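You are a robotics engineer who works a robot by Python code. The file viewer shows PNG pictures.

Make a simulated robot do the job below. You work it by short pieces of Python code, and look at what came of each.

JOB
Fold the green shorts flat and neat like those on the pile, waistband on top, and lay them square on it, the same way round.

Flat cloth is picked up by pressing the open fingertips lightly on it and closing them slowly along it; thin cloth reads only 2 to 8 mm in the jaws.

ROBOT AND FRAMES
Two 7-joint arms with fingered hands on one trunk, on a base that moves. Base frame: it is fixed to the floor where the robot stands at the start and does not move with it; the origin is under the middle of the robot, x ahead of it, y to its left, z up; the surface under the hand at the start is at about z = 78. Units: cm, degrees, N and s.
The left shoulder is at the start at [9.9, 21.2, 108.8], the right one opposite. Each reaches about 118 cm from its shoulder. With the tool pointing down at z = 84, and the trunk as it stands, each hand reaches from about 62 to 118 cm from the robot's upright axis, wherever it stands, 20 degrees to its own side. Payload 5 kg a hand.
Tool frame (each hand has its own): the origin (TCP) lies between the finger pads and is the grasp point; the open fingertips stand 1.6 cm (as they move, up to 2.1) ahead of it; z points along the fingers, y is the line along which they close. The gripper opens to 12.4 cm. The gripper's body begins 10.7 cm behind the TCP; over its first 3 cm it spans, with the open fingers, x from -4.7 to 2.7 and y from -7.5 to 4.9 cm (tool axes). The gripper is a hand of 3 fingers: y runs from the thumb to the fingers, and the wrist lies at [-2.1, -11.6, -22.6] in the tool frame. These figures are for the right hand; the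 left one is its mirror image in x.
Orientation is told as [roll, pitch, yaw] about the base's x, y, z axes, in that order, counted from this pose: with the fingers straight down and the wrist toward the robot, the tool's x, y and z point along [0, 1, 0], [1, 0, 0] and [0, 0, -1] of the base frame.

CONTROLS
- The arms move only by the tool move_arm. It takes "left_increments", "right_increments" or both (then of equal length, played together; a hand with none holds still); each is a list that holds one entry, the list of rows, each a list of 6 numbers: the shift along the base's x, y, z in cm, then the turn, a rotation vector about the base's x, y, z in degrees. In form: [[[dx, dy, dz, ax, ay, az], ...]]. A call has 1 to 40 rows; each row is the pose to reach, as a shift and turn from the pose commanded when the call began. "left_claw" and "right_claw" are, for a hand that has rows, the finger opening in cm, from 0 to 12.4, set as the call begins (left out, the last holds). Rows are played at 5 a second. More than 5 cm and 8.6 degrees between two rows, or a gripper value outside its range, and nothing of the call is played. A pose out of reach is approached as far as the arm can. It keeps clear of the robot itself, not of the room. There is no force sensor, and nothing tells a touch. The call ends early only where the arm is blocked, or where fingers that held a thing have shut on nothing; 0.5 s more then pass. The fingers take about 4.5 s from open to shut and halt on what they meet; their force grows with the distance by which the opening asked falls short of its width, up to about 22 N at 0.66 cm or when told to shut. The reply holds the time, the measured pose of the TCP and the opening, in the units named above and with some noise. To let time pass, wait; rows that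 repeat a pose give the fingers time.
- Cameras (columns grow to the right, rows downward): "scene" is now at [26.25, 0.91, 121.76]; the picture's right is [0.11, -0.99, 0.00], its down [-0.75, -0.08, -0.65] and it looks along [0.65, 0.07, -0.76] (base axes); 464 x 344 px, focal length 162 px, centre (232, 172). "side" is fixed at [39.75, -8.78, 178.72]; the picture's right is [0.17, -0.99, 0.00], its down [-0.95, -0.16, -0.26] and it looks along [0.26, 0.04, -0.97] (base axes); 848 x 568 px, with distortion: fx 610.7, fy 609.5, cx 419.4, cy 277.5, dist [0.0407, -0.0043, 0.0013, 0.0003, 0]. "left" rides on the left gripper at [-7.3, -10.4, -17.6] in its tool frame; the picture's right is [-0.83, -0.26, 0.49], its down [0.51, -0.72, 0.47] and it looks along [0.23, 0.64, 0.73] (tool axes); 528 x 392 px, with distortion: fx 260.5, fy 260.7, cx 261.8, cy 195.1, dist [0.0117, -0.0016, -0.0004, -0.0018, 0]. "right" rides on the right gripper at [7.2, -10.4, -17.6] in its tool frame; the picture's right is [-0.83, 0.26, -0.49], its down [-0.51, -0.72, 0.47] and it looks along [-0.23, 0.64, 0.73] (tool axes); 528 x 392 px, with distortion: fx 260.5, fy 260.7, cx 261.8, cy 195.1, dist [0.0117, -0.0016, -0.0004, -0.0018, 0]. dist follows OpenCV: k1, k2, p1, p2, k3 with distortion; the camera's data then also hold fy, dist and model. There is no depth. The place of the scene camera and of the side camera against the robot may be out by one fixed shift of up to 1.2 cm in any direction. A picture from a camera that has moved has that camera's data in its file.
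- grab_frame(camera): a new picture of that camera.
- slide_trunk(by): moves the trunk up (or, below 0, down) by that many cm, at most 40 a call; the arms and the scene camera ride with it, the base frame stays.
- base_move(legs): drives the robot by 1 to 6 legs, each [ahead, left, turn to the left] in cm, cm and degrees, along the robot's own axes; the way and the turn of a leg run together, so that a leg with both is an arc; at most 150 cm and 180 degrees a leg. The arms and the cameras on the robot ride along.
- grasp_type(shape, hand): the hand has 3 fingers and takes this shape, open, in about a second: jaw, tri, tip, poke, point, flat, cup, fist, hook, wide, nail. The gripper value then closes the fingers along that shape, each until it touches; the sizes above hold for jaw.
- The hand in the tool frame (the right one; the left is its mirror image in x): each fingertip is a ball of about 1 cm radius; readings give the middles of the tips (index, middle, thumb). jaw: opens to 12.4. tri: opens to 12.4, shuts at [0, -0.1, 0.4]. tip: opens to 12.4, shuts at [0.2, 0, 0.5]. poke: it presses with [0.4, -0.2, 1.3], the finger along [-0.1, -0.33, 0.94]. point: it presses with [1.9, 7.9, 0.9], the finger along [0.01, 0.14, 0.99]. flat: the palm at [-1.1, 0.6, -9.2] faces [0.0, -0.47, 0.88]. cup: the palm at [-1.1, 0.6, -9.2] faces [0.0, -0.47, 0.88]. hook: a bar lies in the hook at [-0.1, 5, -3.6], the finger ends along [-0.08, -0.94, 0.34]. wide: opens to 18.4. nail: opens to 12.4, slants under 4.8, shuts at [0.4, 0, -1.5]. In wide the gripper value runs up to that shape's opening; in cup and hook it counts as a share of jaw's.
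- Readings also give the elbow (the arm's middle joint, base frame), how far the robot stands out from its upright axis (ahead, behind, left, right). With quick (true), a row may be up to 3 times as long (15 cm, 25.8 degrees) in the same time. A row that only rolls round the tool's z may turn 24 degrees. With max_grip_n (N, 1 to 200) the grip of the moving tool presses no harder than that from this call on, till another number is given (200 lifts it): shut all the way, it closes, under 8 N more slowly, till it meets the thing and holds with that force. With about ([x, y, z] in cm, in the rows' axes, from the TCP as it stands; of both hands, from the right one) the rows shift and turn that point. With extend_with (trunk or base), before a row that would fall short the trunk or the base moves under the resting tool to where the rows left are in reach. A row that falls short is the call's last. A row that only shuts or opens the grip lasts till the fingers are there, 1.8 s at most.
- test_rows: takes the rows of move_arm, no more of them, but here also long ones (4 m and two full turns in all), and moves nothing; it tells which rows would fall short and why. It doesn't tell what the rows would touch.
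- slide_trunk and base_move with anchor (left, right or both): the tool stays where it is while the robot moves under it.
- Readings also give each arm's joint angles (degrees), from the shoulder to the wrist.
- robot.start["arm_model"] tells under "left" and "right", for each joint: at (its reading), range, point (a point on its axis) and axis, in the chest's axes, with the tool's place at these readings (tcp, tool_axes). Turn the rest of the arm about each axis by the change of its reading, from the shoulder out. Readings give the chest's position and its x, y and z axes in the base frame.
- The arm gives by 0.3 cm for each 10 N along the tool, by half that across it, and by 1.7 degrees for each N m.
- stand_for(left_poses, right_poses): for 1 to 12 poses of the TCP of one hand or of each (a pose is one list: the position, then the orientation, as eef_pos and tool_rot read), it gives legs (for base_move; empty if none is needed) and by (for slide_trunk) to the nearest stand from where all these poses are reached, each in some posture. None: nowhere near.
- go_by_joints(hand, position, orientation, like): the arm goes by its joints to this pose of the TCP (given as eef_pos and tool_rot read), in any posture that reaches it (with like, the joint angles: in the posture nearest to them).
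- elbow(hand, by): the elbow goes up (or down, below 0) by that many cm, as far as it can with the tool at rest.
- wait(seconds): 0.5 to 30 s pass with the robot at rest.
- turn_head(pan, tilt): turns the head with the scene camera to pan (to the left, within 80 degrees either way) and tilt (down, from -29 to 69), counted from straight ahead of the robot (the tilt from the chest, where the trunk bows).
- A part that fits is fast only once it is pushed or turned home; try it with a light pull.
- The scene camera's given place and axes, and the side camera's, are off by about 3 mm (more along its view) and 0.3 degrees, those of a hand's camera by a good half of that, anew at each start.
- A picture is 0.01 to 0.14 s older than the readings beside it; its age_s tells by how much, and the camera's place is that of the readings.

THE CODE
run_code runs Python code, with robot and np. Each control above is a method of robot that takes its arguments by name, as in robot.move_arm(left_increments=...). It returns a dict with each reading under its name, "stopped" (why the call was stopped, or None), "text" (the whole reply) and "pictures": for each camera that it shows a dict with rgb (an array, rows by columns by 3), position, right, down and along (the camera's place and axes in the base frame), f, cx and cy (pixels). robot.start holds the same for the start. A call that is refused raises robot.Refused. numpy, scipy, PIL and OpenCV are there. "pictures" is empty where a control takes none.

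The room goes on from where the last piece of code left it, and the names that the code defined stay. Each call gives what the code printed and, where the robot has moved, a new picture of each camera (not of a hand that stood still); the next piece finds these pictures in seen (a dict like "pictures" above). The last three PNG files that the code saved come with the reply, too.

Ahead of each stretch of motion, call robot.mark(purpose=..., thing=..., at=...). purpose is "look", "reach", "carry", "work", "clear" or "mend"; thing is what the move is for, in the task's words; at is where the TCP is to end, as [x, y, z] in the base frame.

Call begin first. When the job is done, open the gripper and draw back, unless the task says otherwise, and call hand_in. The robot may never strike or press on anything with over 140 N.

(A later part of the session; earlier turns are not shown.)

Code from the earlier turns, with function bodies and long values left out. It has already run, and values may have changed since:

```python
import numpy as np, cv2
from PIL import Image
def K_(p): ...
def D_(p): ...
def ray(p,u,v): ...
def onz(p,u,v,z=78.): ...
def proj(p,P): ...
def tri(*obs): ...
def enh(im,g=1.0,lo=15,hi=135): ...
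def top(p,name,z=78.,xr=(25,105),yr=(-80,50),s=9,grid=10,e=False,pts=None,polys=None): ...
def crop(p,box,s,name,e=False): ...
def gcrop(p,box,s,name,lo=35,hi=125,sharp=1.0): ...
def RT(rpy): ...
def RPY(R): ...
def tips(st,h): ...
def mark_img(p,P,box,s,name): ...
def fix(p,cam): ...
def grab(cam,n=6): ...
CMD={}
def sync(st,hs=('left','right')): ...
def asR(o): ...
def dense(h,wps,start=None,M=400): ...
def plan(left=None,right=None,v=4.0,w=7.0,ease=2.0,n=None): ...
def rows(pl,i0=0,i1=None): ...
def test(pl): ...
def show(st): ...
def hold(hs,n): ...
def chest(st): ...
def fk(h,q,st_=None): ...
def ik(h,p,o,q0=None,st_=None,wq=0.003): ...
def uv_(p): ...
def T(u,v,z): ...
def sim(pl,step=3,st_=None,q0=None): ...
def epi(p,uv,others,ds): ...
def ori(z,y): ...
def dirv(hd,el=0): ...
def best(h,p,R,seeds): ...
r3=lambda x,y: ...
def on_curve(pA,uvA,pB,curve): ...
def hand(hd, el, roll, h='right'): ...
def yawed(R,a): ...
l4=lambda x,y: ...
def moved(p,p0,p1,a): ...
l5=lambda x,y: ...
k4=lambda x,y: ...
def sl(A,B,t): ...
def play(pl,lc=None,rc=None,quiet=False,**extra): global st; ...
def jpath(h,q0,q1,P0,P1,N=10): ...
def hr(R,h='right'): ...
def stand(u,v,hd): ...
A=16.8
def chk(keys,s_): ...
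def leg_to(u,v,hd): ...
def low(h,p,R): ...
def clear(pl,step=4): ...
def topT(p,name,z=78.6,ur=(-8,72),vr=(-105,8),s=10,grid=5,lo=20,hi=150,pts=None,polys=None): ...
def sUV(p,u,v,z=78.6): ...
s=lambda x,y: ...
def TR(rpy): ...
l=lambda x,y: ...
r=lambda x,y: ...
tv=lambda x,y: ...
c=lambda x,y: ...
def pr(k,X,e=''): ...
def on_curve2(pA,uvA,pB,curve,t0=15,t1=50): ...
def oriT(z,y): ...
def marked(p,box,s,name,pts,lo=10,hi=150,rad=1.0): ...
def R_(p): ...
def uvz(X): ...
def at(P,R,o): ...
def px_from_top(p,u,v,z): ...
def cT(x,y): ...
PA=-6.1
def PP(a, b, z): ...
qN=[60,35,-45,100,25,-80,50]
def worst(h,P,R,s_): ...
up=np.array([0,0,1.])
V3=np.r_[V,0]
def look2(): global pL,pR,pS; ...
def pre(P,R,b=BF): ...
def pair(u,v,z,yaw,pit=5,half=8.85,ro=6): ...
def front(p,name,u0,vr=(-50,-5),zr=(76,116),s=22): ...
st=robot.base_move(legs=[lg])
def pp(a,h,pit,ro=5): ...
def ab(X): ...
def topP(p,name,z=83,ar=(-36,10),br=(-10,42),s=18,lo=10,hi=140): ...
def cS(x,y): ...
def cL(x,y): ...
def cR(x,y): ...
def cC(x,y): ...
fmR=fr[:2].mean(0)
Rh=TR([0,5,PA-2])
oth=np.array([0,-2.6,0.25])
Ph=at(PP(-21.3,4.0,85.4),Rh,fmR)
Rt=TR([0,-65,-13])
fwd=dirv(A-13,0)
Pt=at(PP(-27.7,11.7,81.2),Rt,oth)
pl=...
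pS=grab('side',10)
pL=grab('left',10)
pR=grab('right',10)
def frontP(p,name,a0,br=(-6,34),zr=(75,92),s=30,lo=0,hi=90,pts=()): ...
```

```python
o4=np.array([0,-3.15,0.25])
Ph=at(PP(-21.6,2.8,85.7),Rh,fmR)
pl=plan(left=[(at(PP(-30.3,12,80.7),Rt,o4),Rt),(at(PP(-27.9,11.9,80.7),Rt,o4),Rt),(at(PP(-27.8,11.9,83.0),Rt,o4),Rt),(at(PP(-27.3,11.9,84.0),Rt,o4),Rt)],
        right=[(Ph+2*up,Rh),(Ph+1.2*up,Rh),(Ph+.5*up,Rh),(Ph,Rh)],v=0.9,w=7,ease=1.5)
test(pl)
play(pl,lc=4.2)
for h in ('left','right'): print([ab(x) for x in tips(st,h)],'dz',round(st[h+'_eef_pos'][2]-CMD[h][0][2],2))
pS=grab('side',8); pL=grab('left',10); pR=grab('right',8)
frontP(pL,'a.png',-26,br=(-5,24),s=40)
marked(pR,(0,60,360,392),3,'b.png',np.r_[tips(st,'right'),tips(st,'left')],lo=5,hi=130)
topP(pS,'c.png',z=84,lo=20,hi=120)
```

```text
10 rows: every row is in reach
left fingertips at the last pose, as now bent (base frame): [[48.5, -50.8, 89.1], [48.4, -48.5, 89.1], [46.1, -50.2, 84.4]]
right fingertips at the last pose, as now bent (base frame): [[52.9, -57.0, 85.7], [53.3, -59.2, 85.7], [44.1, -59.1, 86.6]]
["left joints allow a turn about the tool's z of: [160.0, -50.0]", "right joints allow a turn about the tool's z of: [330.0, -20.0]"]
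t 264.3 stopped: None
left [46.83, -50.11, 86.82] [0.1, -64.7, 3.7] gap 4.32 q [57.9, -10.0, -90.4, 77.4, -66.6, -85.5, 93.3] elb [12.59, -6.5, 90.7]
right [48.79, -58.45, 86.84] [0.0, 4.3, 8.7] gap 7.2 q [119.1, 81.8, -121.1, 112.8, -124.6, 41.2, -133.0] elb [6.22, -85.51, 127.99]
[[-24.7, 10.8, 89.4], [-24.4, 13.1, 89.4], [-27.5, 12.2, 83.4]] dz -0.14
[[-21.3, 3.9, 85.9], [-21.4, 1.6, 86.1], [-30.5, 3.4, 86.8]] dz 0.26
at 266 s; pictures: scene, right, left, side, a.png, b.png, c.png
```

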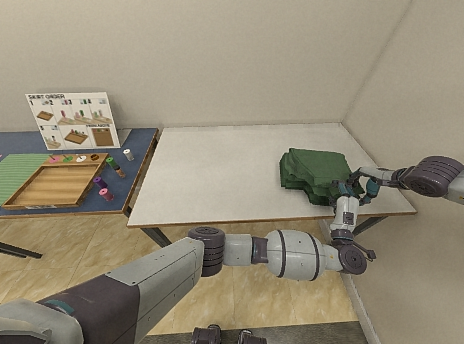

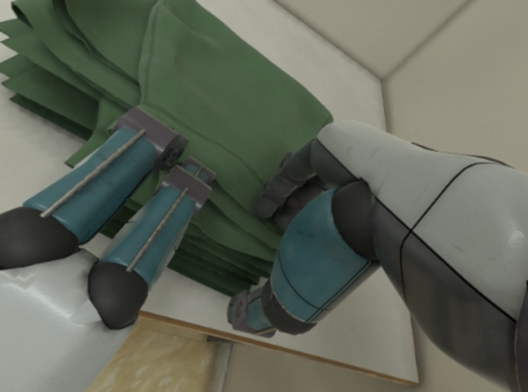

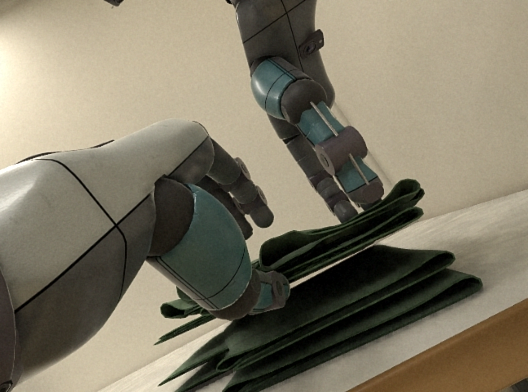

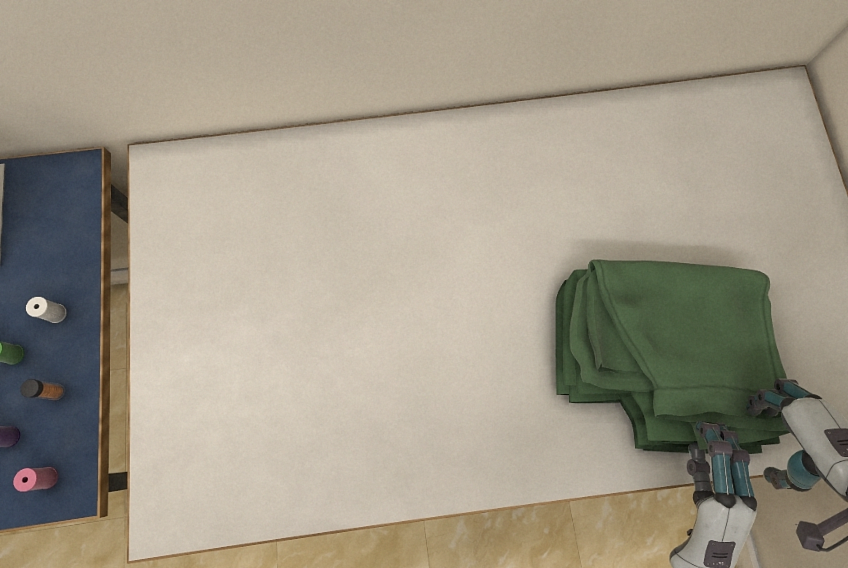

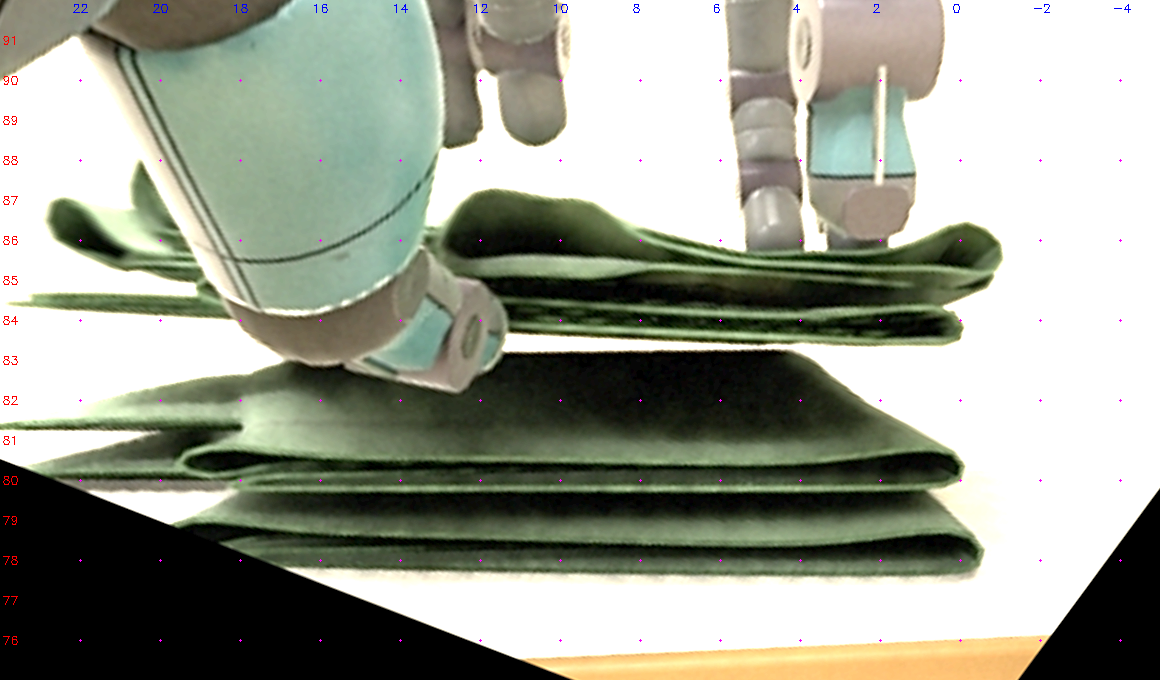

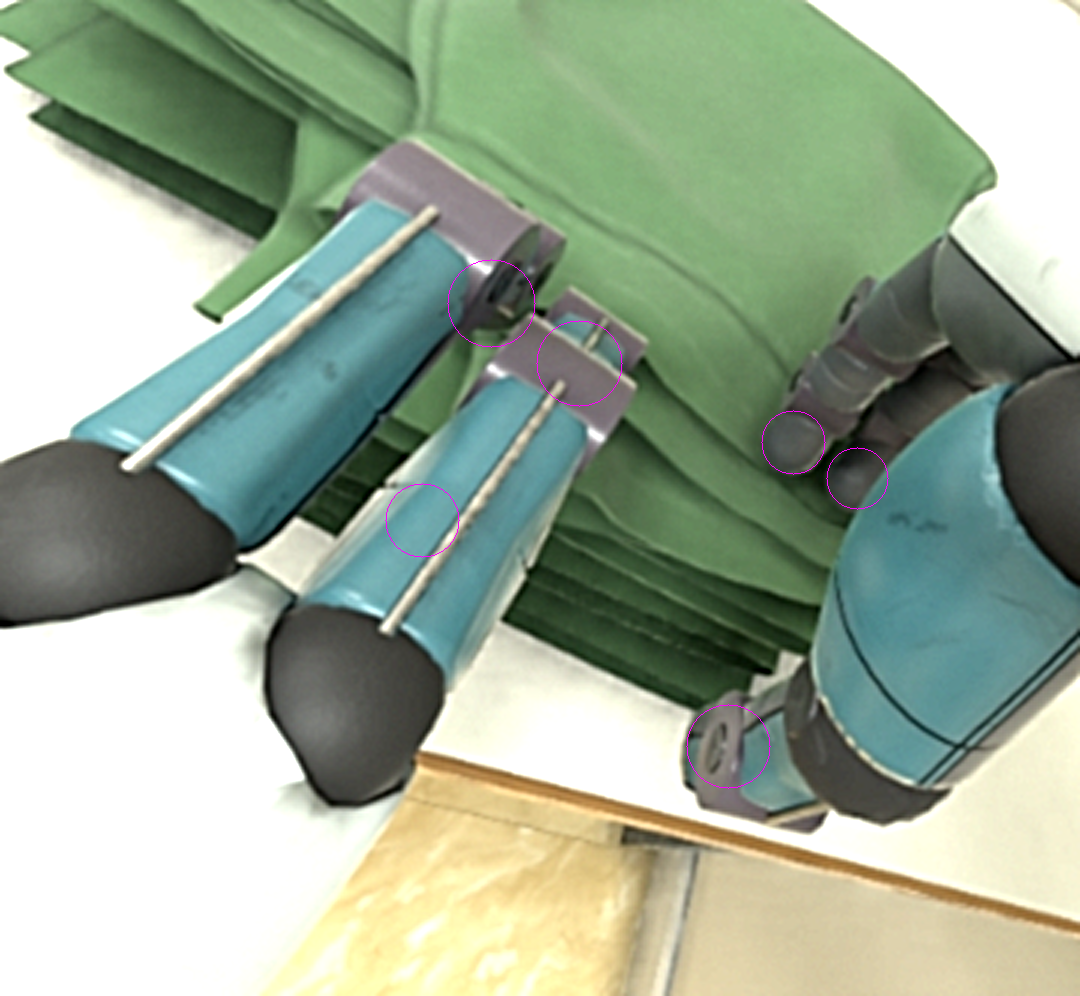

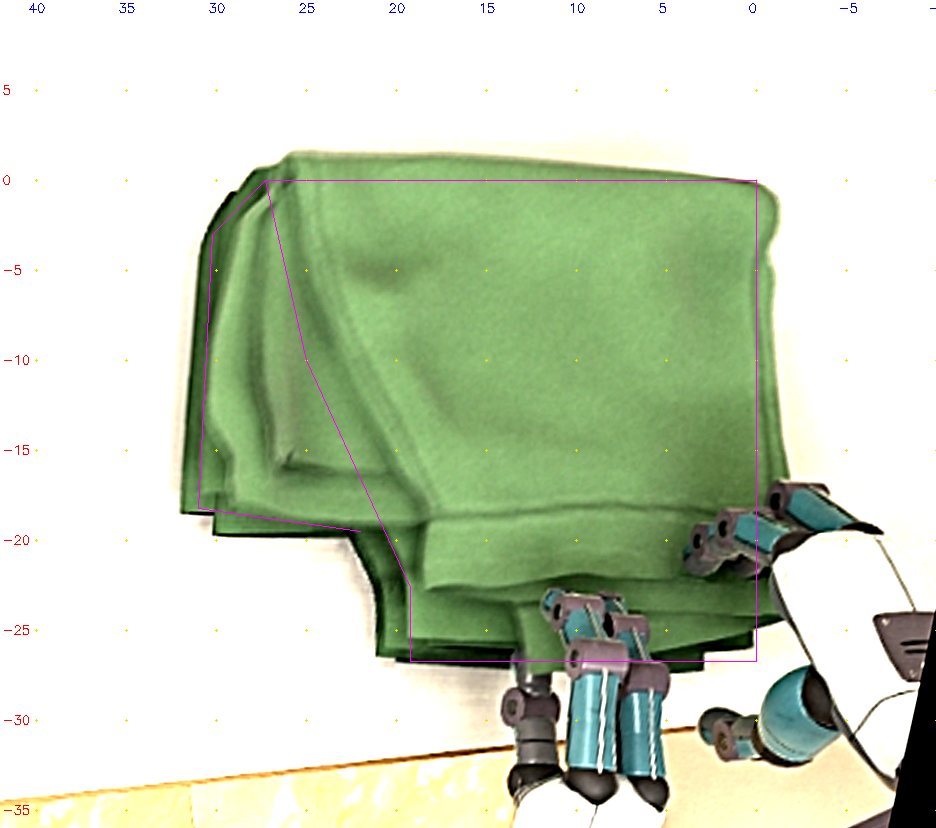

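```python
pS=grab('side',8); pL=grab('left',10); pR=grab('right',8); pC=grab('scene',10)
frontP(pL,'a.png',-26,br=(-5,24),s=40)
gcrop(pC,(265,130,385,225),9,'b.png',lo=10,hi=130)
topP(pS,'c.png',z=84,lo=20,hi=120)
```

```text
at 270 s; pictures: a.png, b.png, c.png
```

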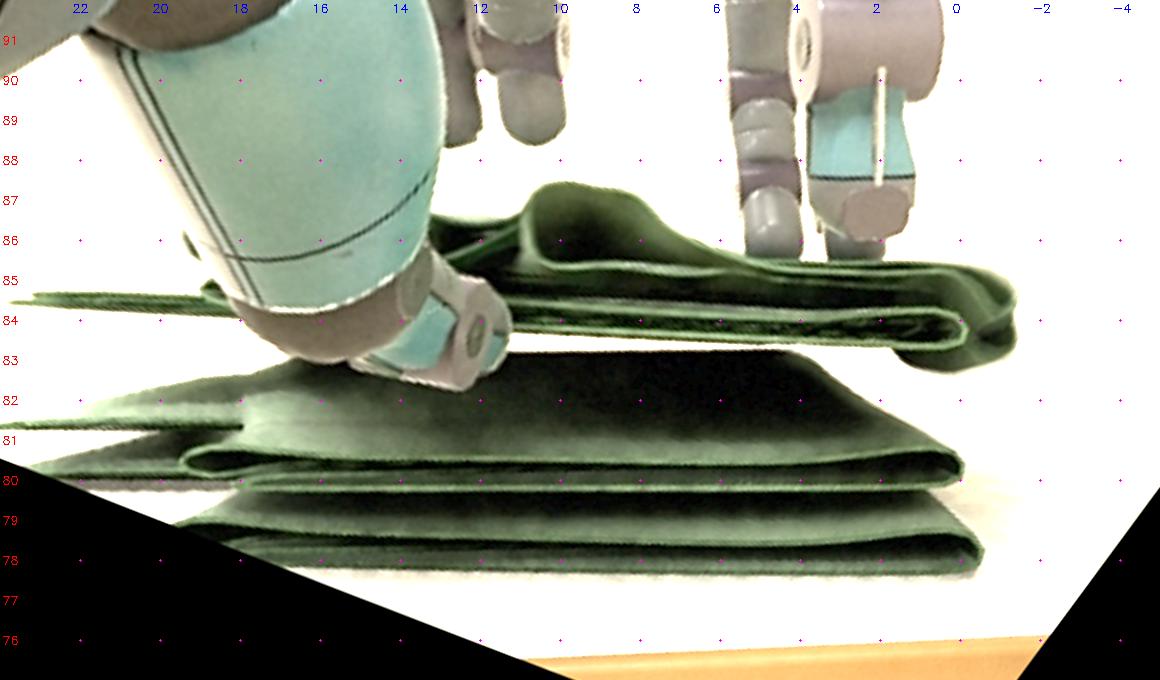

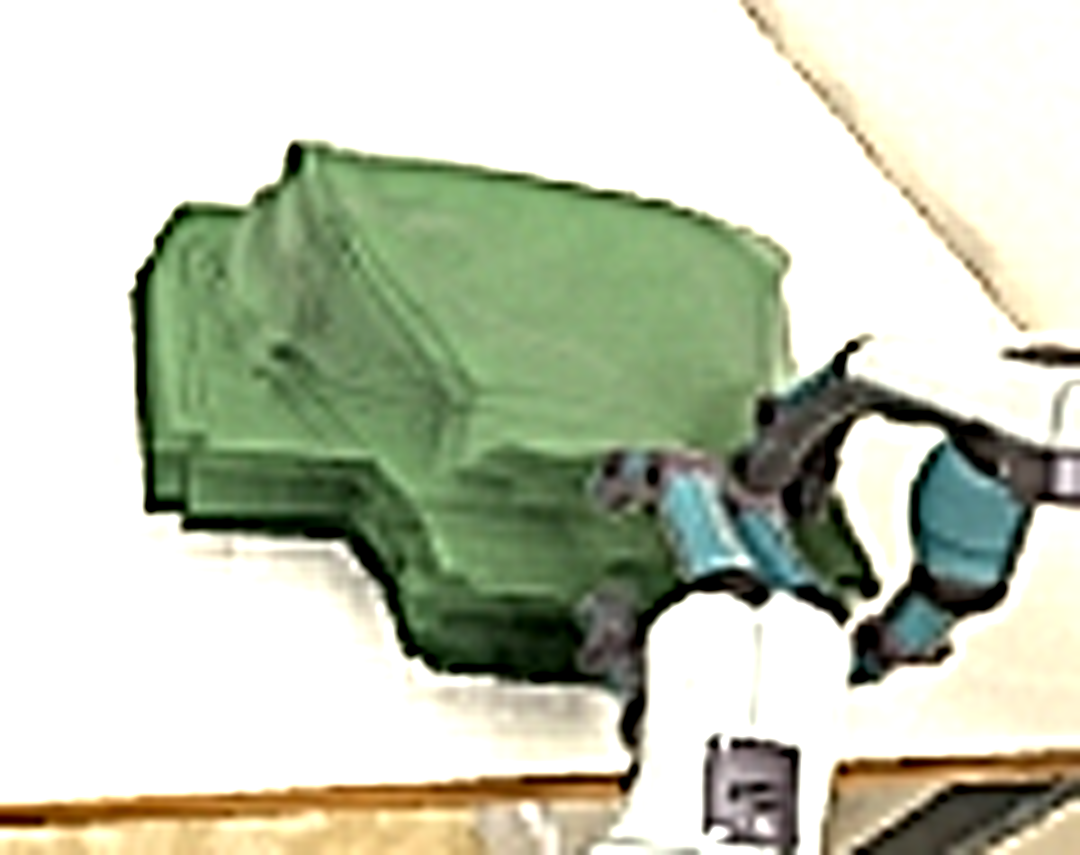

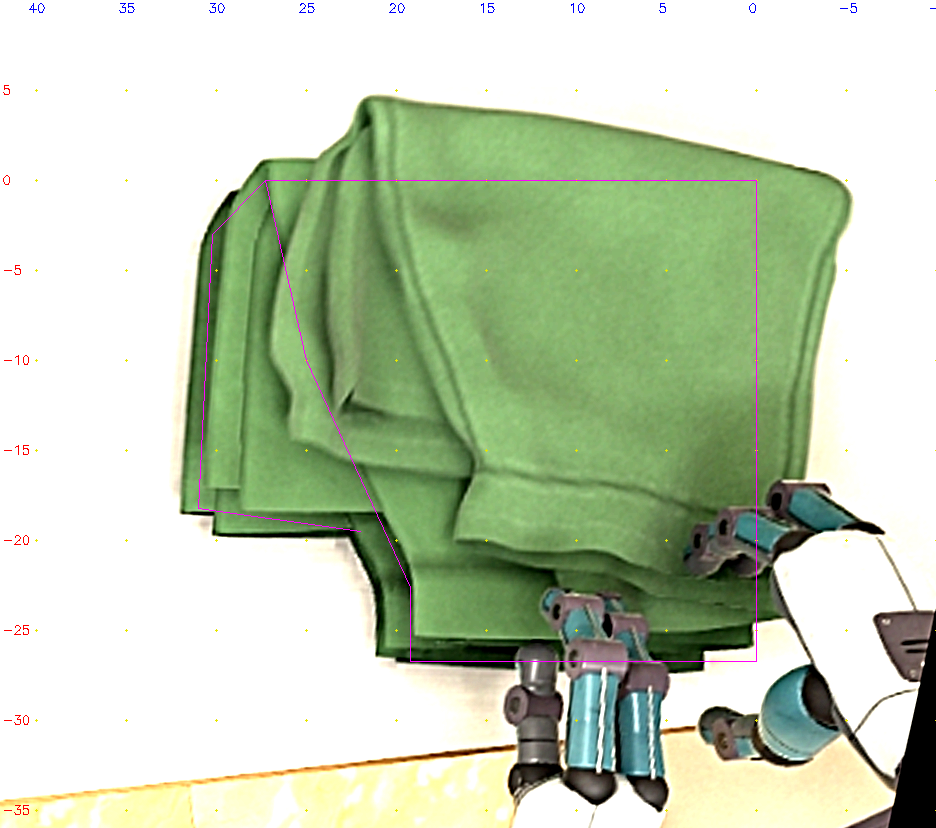

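```python
robot.mark(purpose='mend',thing='top pair of the pile: set it down level',at=at(PP(-31,12,80.8),Rt,o4).tolist())
pl=plan(left=[(at(PP(-27.7,11.9,82.6),Rt,o4),Rt),(at(PP(-28.0,11.9,80.8),Rt,o4),Rt),(at(PP(-31.5,12.2,80.8),Rt,o4),Rt)],v=1.1,w=7,ease=1.5)
play(pl)
for h in ('left','right'): print([ab(x) for x in tips(st,h)],'dz',round(st[h+'_eef_pos'][2]-CMD[h][0][2],2))
pS=grab('side',3); pL=grab('left',3)
frontP(pL,'a.png',-26,br=(-9,24),s=35)
topP(pS,'c.png',z=83,lo=20,hi=120)
```

```text
["left joints allow a turn about the tool's z of: [210.0, -50.0]"]
t 272.5 stopped: None
left [42.7, -50.56, 83.81] [-0.3, -64.9, 4.0] gap 4.24 q [54.7, -10.0, -93.1, 77.1, -69.5, -88.1, 94.7] elb [10.29, -6.8, 89.09]
right [48.66, -58.41, 86.59] [0.1, 4.8, 8.7] gap 6.96 q [119.1, 81.7, -121.1, 112.8, -124.1, 41.4, -133.3] elb [6.29, -85.39, 127.89]
[[-28.8, 11.1, 86.4], [-28.5, 13.4, 86.4], [-31.5, 12.2, 80.7]] dz 0.05
[[-21.6, 4.1, 85.7], [-21.7, 1.5, 85.7], [-30.6, 3.5, 86.6]] dz 0.01
at 273 s; pictures: scene, right, left, side, a.png, c.png
```

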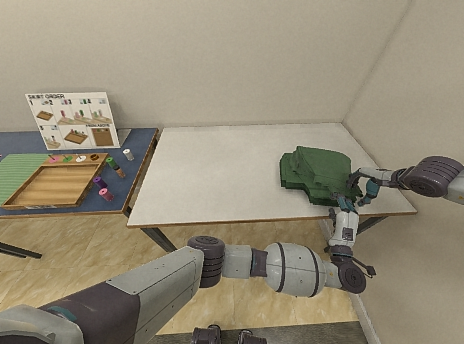

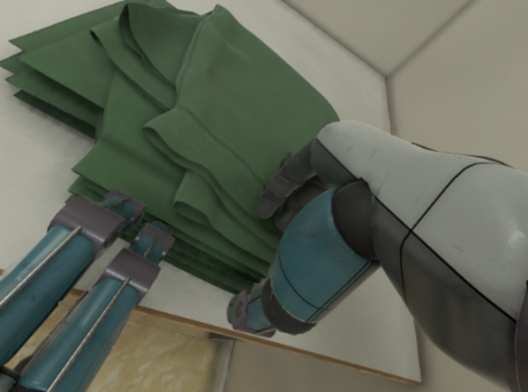

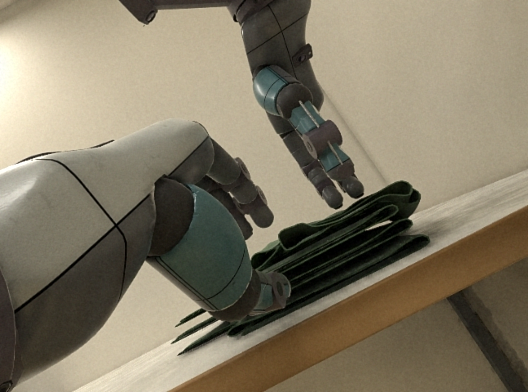

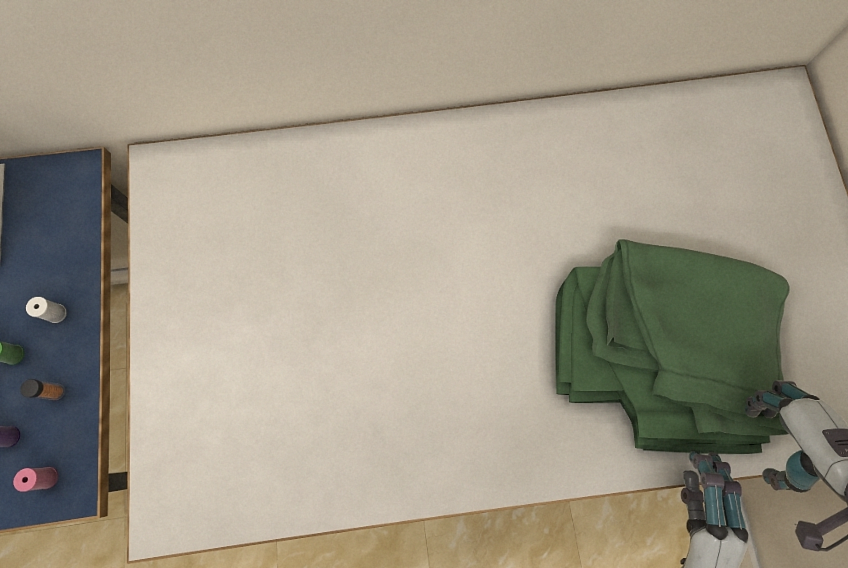

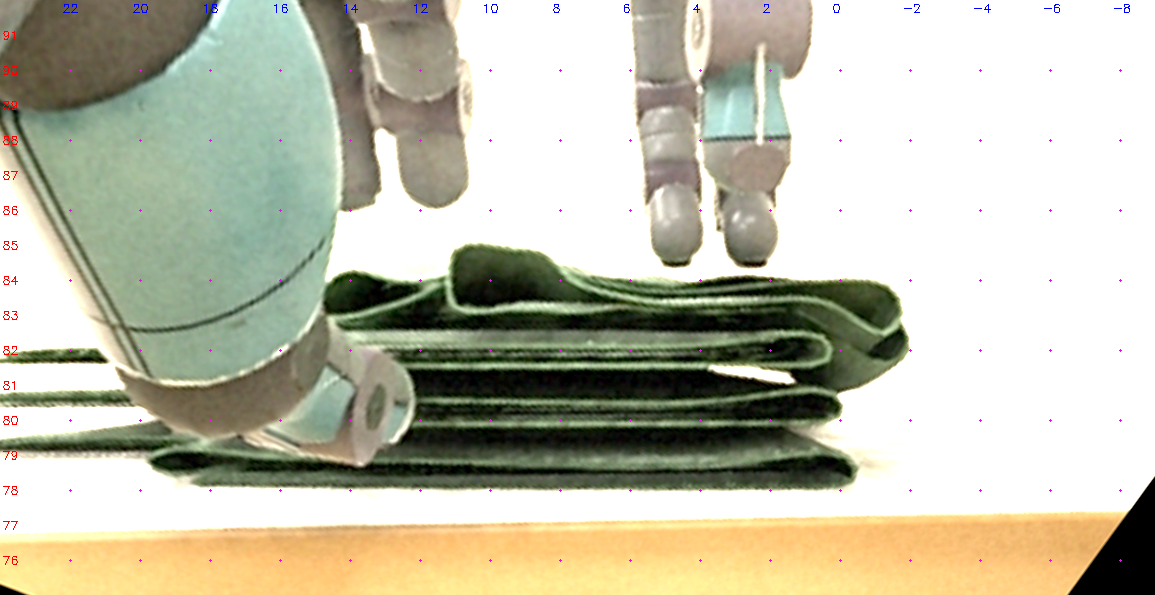

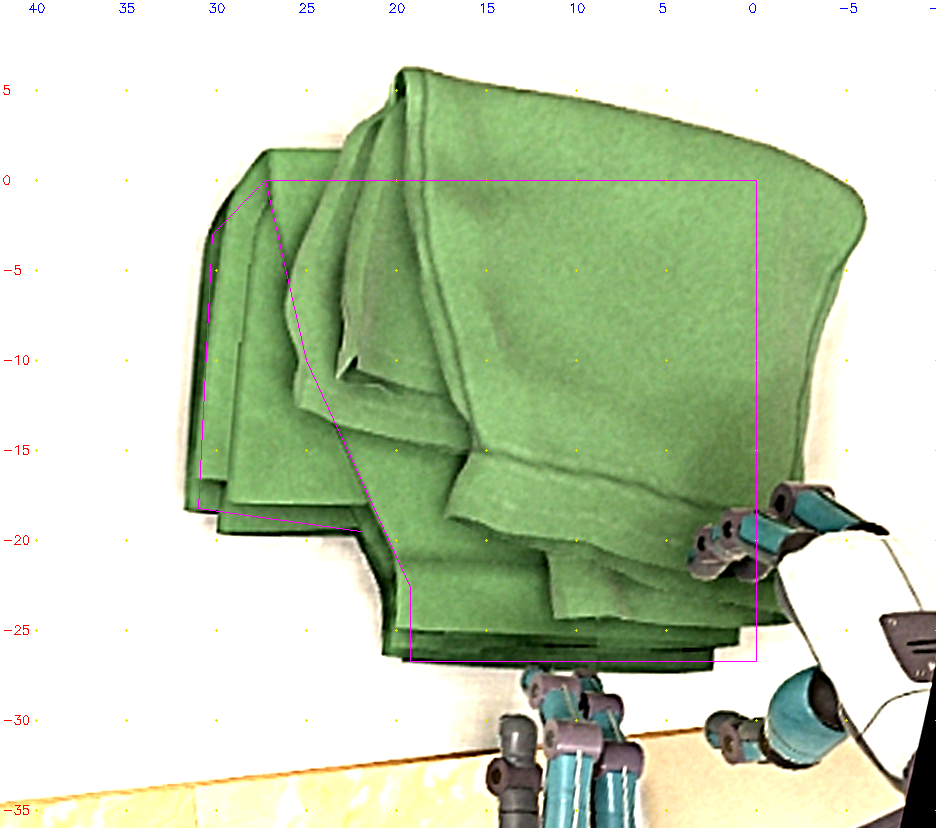

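```python
p2=grab('side',3)
d=np.abs(p2['rgb'].astype(float)-pS['rgb'].astype(float)).mean(2); d=cv2.GaussianBlur(d,(0,0),1.2); print(d[230:460,550:800].max(),d[230:460,100:400].max())
topP(p2,'c.png',z=83,lo=20,hi=120)
```

```text
3.0610796637201174 3.169766547599471
at 273 s; pictures: c.png
```

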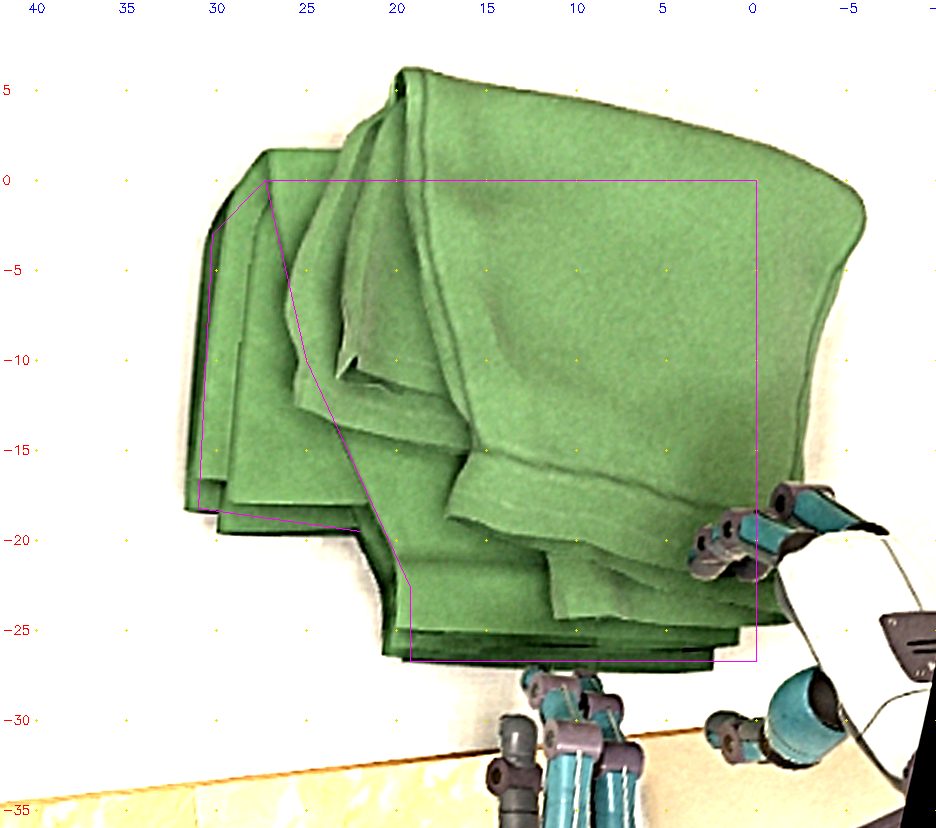

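```python
prev=np.array([(-0.5,26.6),(-2,-0.3),(-20.4,19),(-24.2,19.3),(-28.4,13.6),(-19.8,30),(-18.2,27.3),(-25,-1.3)])
now=np.array([(6.1,19.6),(-1.7,-6.3),(-15,15.8),(-18.7,17.6),(-24.3,11.6),(-12.7,25.8),(-11,23.5),(-24.6,-1.6)])
def fit(X,Y):
    cx,cy=X.mean(0),Y.mean(0); H=(X-cx).T@(Y-cy); th=np.arctan2(H[0,1]-H[1,0],H[0,0]+H[1,1]); R2=np.array([[np.cos(th),-np.sin(th)],[np.sin(th),np.cos(th)]])
    return th,R2,cy-R2@cx
th,R2,t2=fit(now,prev+[1.3,0.3]); print(np.degrees(th),t2,((now@R2.T+t2)-prev-[1.3,.3]).round(1))
ctr=np.linalg.solve(np.eye(2)-R2,t2); print('centre',ctr)
for q in [(-21.6,2.8),(-2,13),(-11.5,14),(-6.7,13.5)]: print(q,(R2@q+t2).round(1))
qL=st['left_joint angles']
for (a,b,yw) in [(-6.7,13.5,-8),(-9,19,7)]:
    print(best('left',PP(a,b,85.3),TR([0,0,PA+yw]),[qL,qN]))
topP(p2,'c.png',z=84,lo=20,hi=120)
```

```text
12.666074161711721 [-0.67966474  6.9403777 ] [[ 0.2  0.5]
 [-0.3  0.4]
 [ 0.3 -0.2]
 [ 0.1  0.4]
 [ 0.2 -1. ]
 [-0.2 -1. ]
 [ 0.3 -0.1]
 [-0.6  1. ]]
centre [-31.60710516   0.40821388]
(-21.6, 2.8) [-22.4   4.9]
(-2, 13) [-5.5 19.2]
(-11.5, 14) [-15.   18.1]
(-6.7, 13.5) [-10.2  18.6]
q[82, -16, -68, 54, 17, -74, 60] elb[26, -9, 107] wr[54, -43, 108] | q[85, -15, -73, 54, 22, -73, 63] elb[27, -8, 108] wr[54, -43, 108]
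q[78, -12, -65, 64, 9, -88, 72] elb[25, -6, 103] wr[51, -41, 108] | q[82, -10, -72, 64, 16, -87, 77] elb[26, -5, 106] wr[51, -41, 108]
at 273 s; pictures: c.png
```

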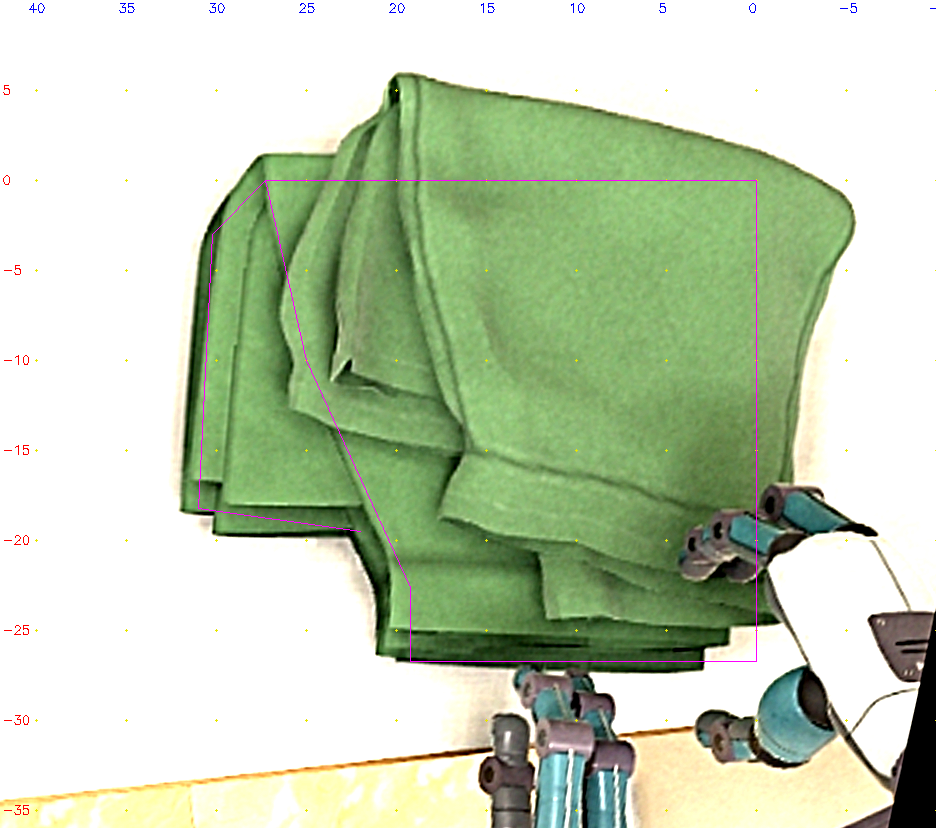

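```python
Rm=TR([-3,0,PA-9]); Pm=PP(-6.6,13.3,85.45)
def segd(P,A_,B_):
    d=B_-A_; t_=np.clip((P-A_)@d/(d@d),0,1); return np.linalg.norm(P-A_-t_*d)
def gaps(pl):
    n=len(next(iter(pl.values()))); o=[]
    for i in range(n):
        l_=pl['left'][i] if 'left' in pl else CMD['left']; r_=pl['right'][i] if 'right' in pl else CMD['right']
        cl,wl=low('left',*l_); cr,wr=low('right',*r_); kr=r_[0]+r_[1]@[0,3,-10]; kl=l_[0]+l_[1]@[0,3,-10]
        o.append([np.linalg.norm(cl-cr),segd(cl,kr,wr),segd(cr,kl,wl),np.linalg.norm(wl-wr)])
    return np.min(o,0).round(1)
pl=plan(left=[(PP(-34,19,88.5),TR([0,-56,-14])),(PP(-22,27,93.5),TR([-3,-26,-16])),(PP(-9,20,92),TR([-3,-4,PA-9])),(Pm+2.8*up,Rm)],v=3.2,w=7.5,ease=2)
test(pl); print(gaps(pl)); sim(pl,4)
```

```text
18 rows: every row is in reach
left fingertips at the last pose, as now bent (base frame): [[69.0, -45.7, 87.8], [68.9, -43.4, 87.7], [62.7, -45.1, 87.8]]
[10.9 11.6 13.6 24.8]
left 0 [ 42. -50.  84.] [  0. -64.   4.] q [ 48.  -9. -86.  79. -77. -82.  92.] err 0.0 0.0 elb [ 6. -7. 87.] wr [ 17. -50.  83.]
left 4 [ 39. -42.  90.] [ -1. -50.   3.] q [ 43.  -0. -77. 106. -62. -79.  70.] err 0.0 0.0 elb [ 2.  0. 84.] wr [ 14. -41.  95.]
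left 8 [ 47. -35.  93.] [ -3. -29.   1.] q [ 51.   2. -61. 112. -26. -83.  54.] err 0.0 0.0 elb [ 9.  4. 87.] wr [ 26. -32. 108.]
left 12 [ 59. -37.  93.] [ -3. -10.   1.] q [ 69.  -3. -58.  89.   2. -86.  56.] err 0.0 0.0 elb [21.  1. 97.] wr [ 43. -34. 113.]
left 16 [ 66. -44.  89.] [-3. -0.  2.] q [ 85. -12. -69.  59.  22. -75.  62.] err 0.0 0.0 elb [ 27.  -6. 108.] wr [ 54. -41. 111.]
left 17 [ 66. -45.  88.] [-3.  0.  2.] q [ 90. -12. -78.  57.  30. -72.  66.] err 0.0 0.0 elb [ 29.  -6. 111.] wr [ 54. -42. 111.]
at 273 s; pictures: scene, side
```

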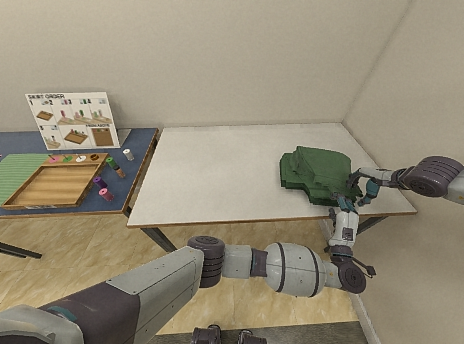

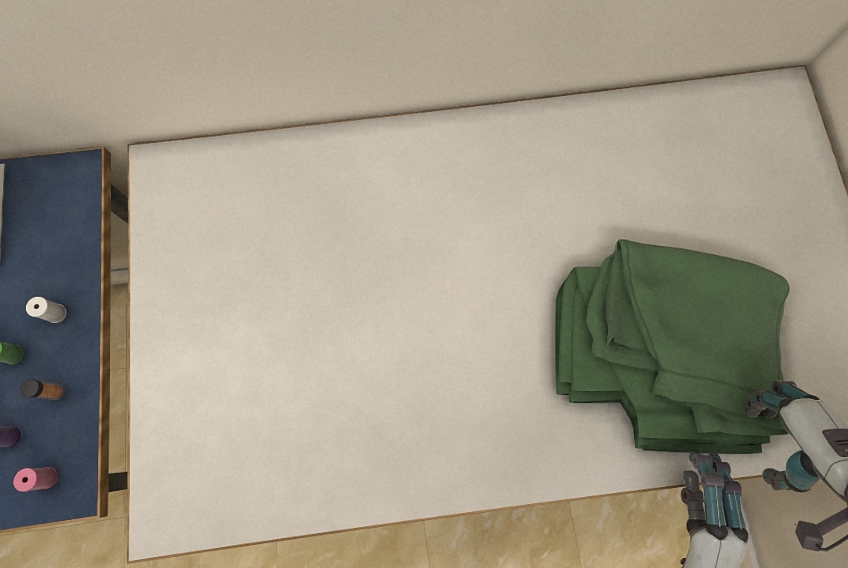

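```python
robot.mark(purpose='mend',thing='green shorts: slide them square on the pile again',at=PP(-10.2,18.5,85.4).tolist())
play(pl,lc=7.5,quiet=True)
print([ab(x) for x in tips(st,'left')],uvz(np.array(st['left_elbow'])))
Ph2=at(PP(-21.6,2.8,84.45),Rh,fmR)
pl=plan(left=[(Pm,Rm)],right=[(Ph2,Rh)],n=5)
play(pl)
for h in ('left','right'): print([ab(x) for x in tips(st,h)],'dz',round(st[h+'_eef_pos'][2]-CMD[h][0][2],2))
pS=grab('side',3); pL=grab('left',3); pR=grab('right',3)
im=np.concatenate([pL['rgb'],pR['rgb']],1); Image.fromarray(im).resize((im.shape[1]*3//2,im.shape[0]*3//2),Image.BICUBIC).save('b.png')
topP(pS,'c.png',z=84,lo=20,hi=120)
```

```text
["left joints allow a turn about the tool's z of: [90.0, -30.0]"]
[[-2.0, 11.8, 87.8], [-1.7, 14.1, 87.7], [-11.3, 14.0, 87.9]] [1.0, -38.3, 111.3]
["left joints allow a turn about the tool's z of: [90.0, -30.0]", "right joints allow a turn about the tool's z of: [60.0, -20.0]"]
t 277.9 stopped: None
left [65.88, -45.0, 85.52] [-2.9, 0.1, 1.8] gap 7.24 q [92.0, -12.0, -85.6, 55.0, 35.1, -67.3, 70.4] elb [29.11, -5.92, 112.68]
right [48.65, -58.43, 85.39] [0.0, 4.6, 8.8] gap 6.96 q [117.9, 81.1, -121.6, 112.1, -125.8, 40.0, -131.9] elb [6.8, -85.32, 127.82]
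[[-2.1, 11.7, 85.0], [-1.7, 14.0, 84.9], [-11.3, 14.0, 85.1]] dz 0.07
[[-21.7, 4.0, 84.6], [-21.7, 1.5, 84.5], [-30.6, 3.5, 85.4]] dz 0.06
at 278 s; pictures: scene, right, left, side, b.png, c.png
```

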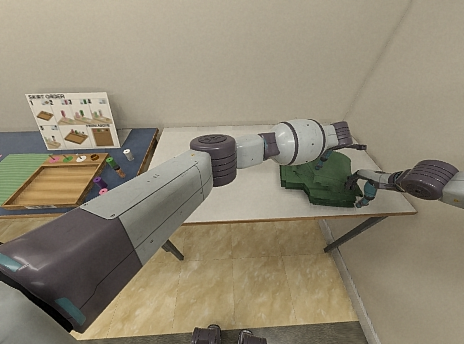

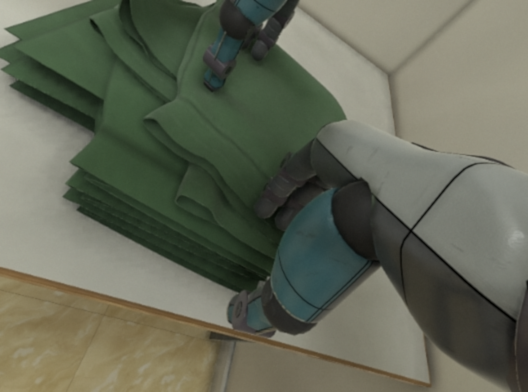

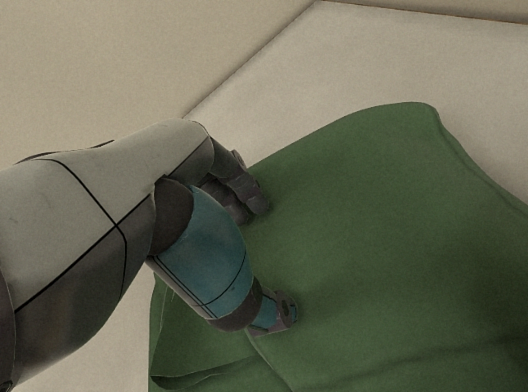

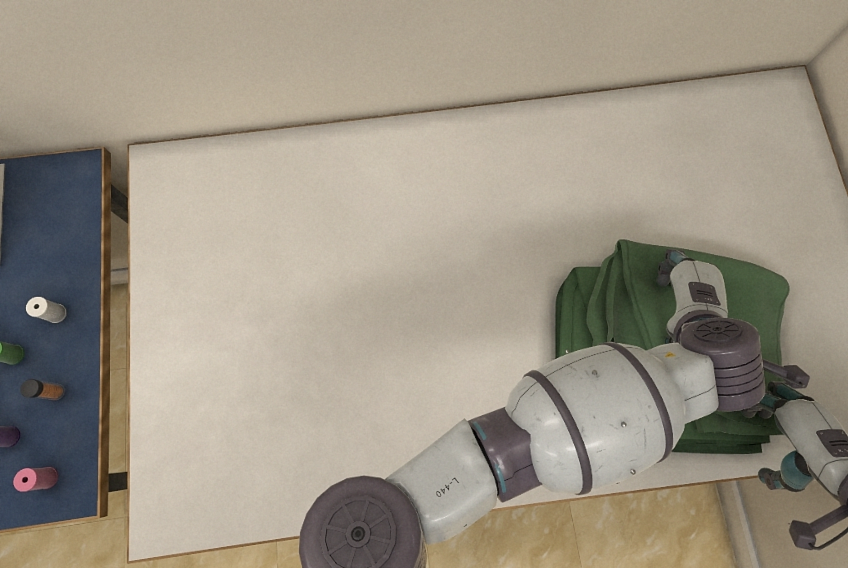

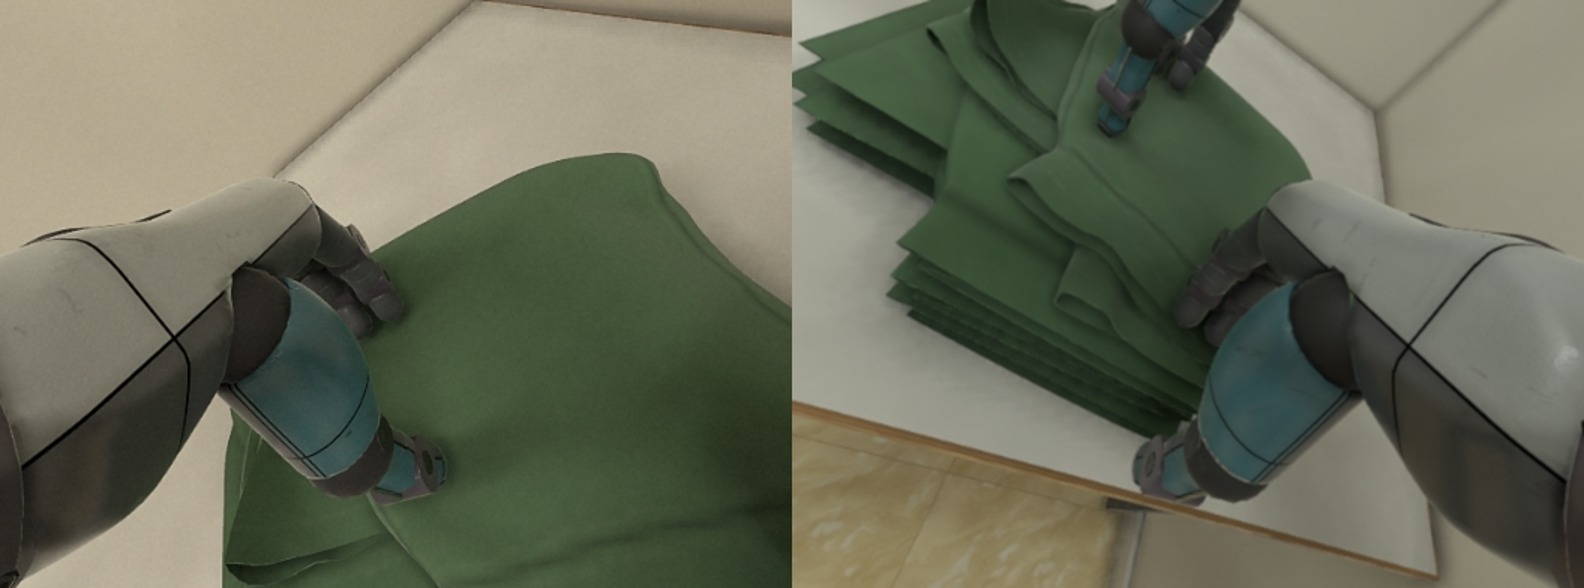

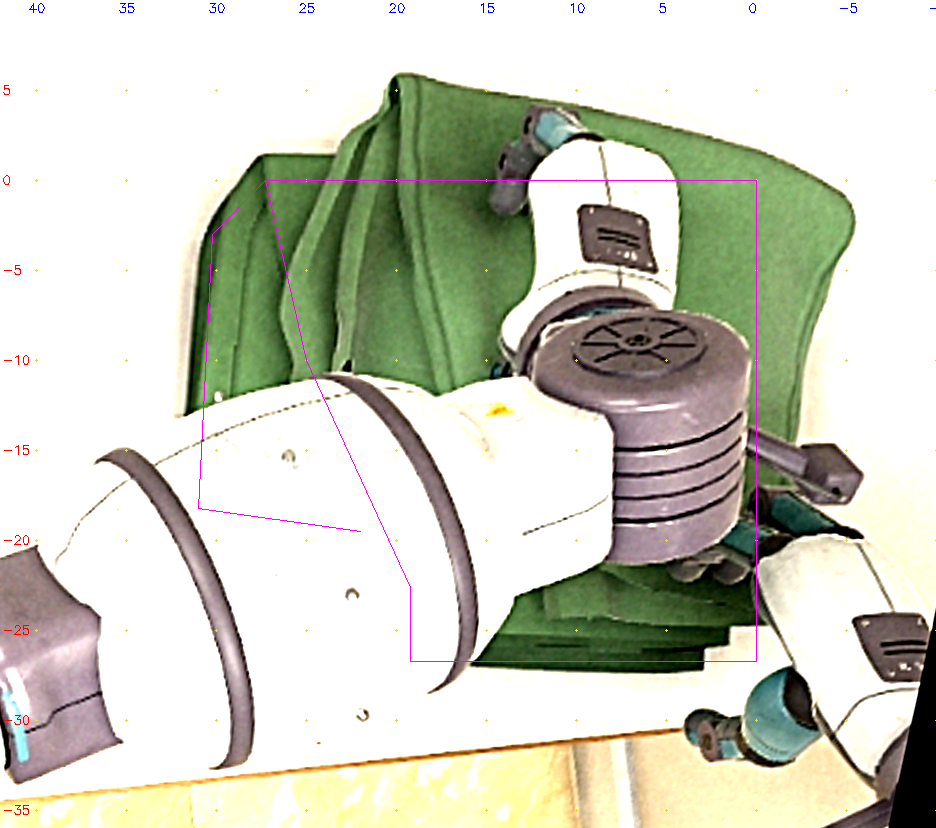

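```python
def slide(f,dzL=-0.22,dzR=-0.15):
    t_=th*f; R2_=np.array([[np.cos(t_),-np.sin(t_)],[np.sin(t_),np.cos(t_)]]); q=R2_@(np.array([-6.6,13.3])-ctr)+ctr
    Rr=yawed(Rh,np.degrees(t_)*0.4)
    return (PP(q[0],q[1],85.45+dzL),yawed(Rm,np.degrees(t_))),(at(PP(-21.6-0.4*f,2.8+1.9*f,84.45+dzR),Rr,fmR),Rr)
pl=plan(left=[slide(0)[0]],right=[slide(0)[1]],n=2)
p2_={h:pl[h]+[slide(f)[i] for f in (0.03,0.1,0.19,0.28,0.35,0.38)] for i,h in enumerate(('left','right'))}
play(p2_)
for h in ('left','right'): print([ab(x) for x in tips(st,h)],'dz',round(st[h+'_eef_pos'][2]-CMD[h][0][2],2))
pS=grab('side',3); pL=grab('left',3); pR=grab('right',3)
im=np.concatenate([pL['rgb'],pR['rgb']],1); Image.fromarray(im).resize((im.shape[1]*3//2,im.shape[0]*3//2),Image.BICUBIC).save('b.png')
topP(pS,'c.png',z=84,lo=20,hi=120)
```

```text
["left joints allow a turn about the tool's z of: [100.0, -40.0]", "right joints allow a turn about the tool's z of: [60.0, -20.0]"]
t 280.0 stopped: None
left [64.38, -43.26, 85.27] [-3.3, -0.2, 6.4] gap 7.68 q [91.0, -9.3, -85.5, 60.7, 32.3, -71.8, 76.7] elb [28.99, -3.8, 111.71]
right [48.41, -58.01, 85.36] [-0.3, 4.7, 10.1] gap 7.12 q [117.8, 81.0, -121.5, 112.5, -125.8, 39.9, -132.9] elb [6.91, -85.21, 127.78]
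[[-3.2, 14.1, 84.7], [-2.9, 16.3, 84.7], [-12.5, 15.6, 84.8]] dz 0.04
[[-21.7, 4.6, 84.5], [-21.8, 2.2, 84.5], [-30.8, 3.8, 85.4]] dz 0.18
at 280 s; pictures: scene, right, left, side, b.png, c.png
```

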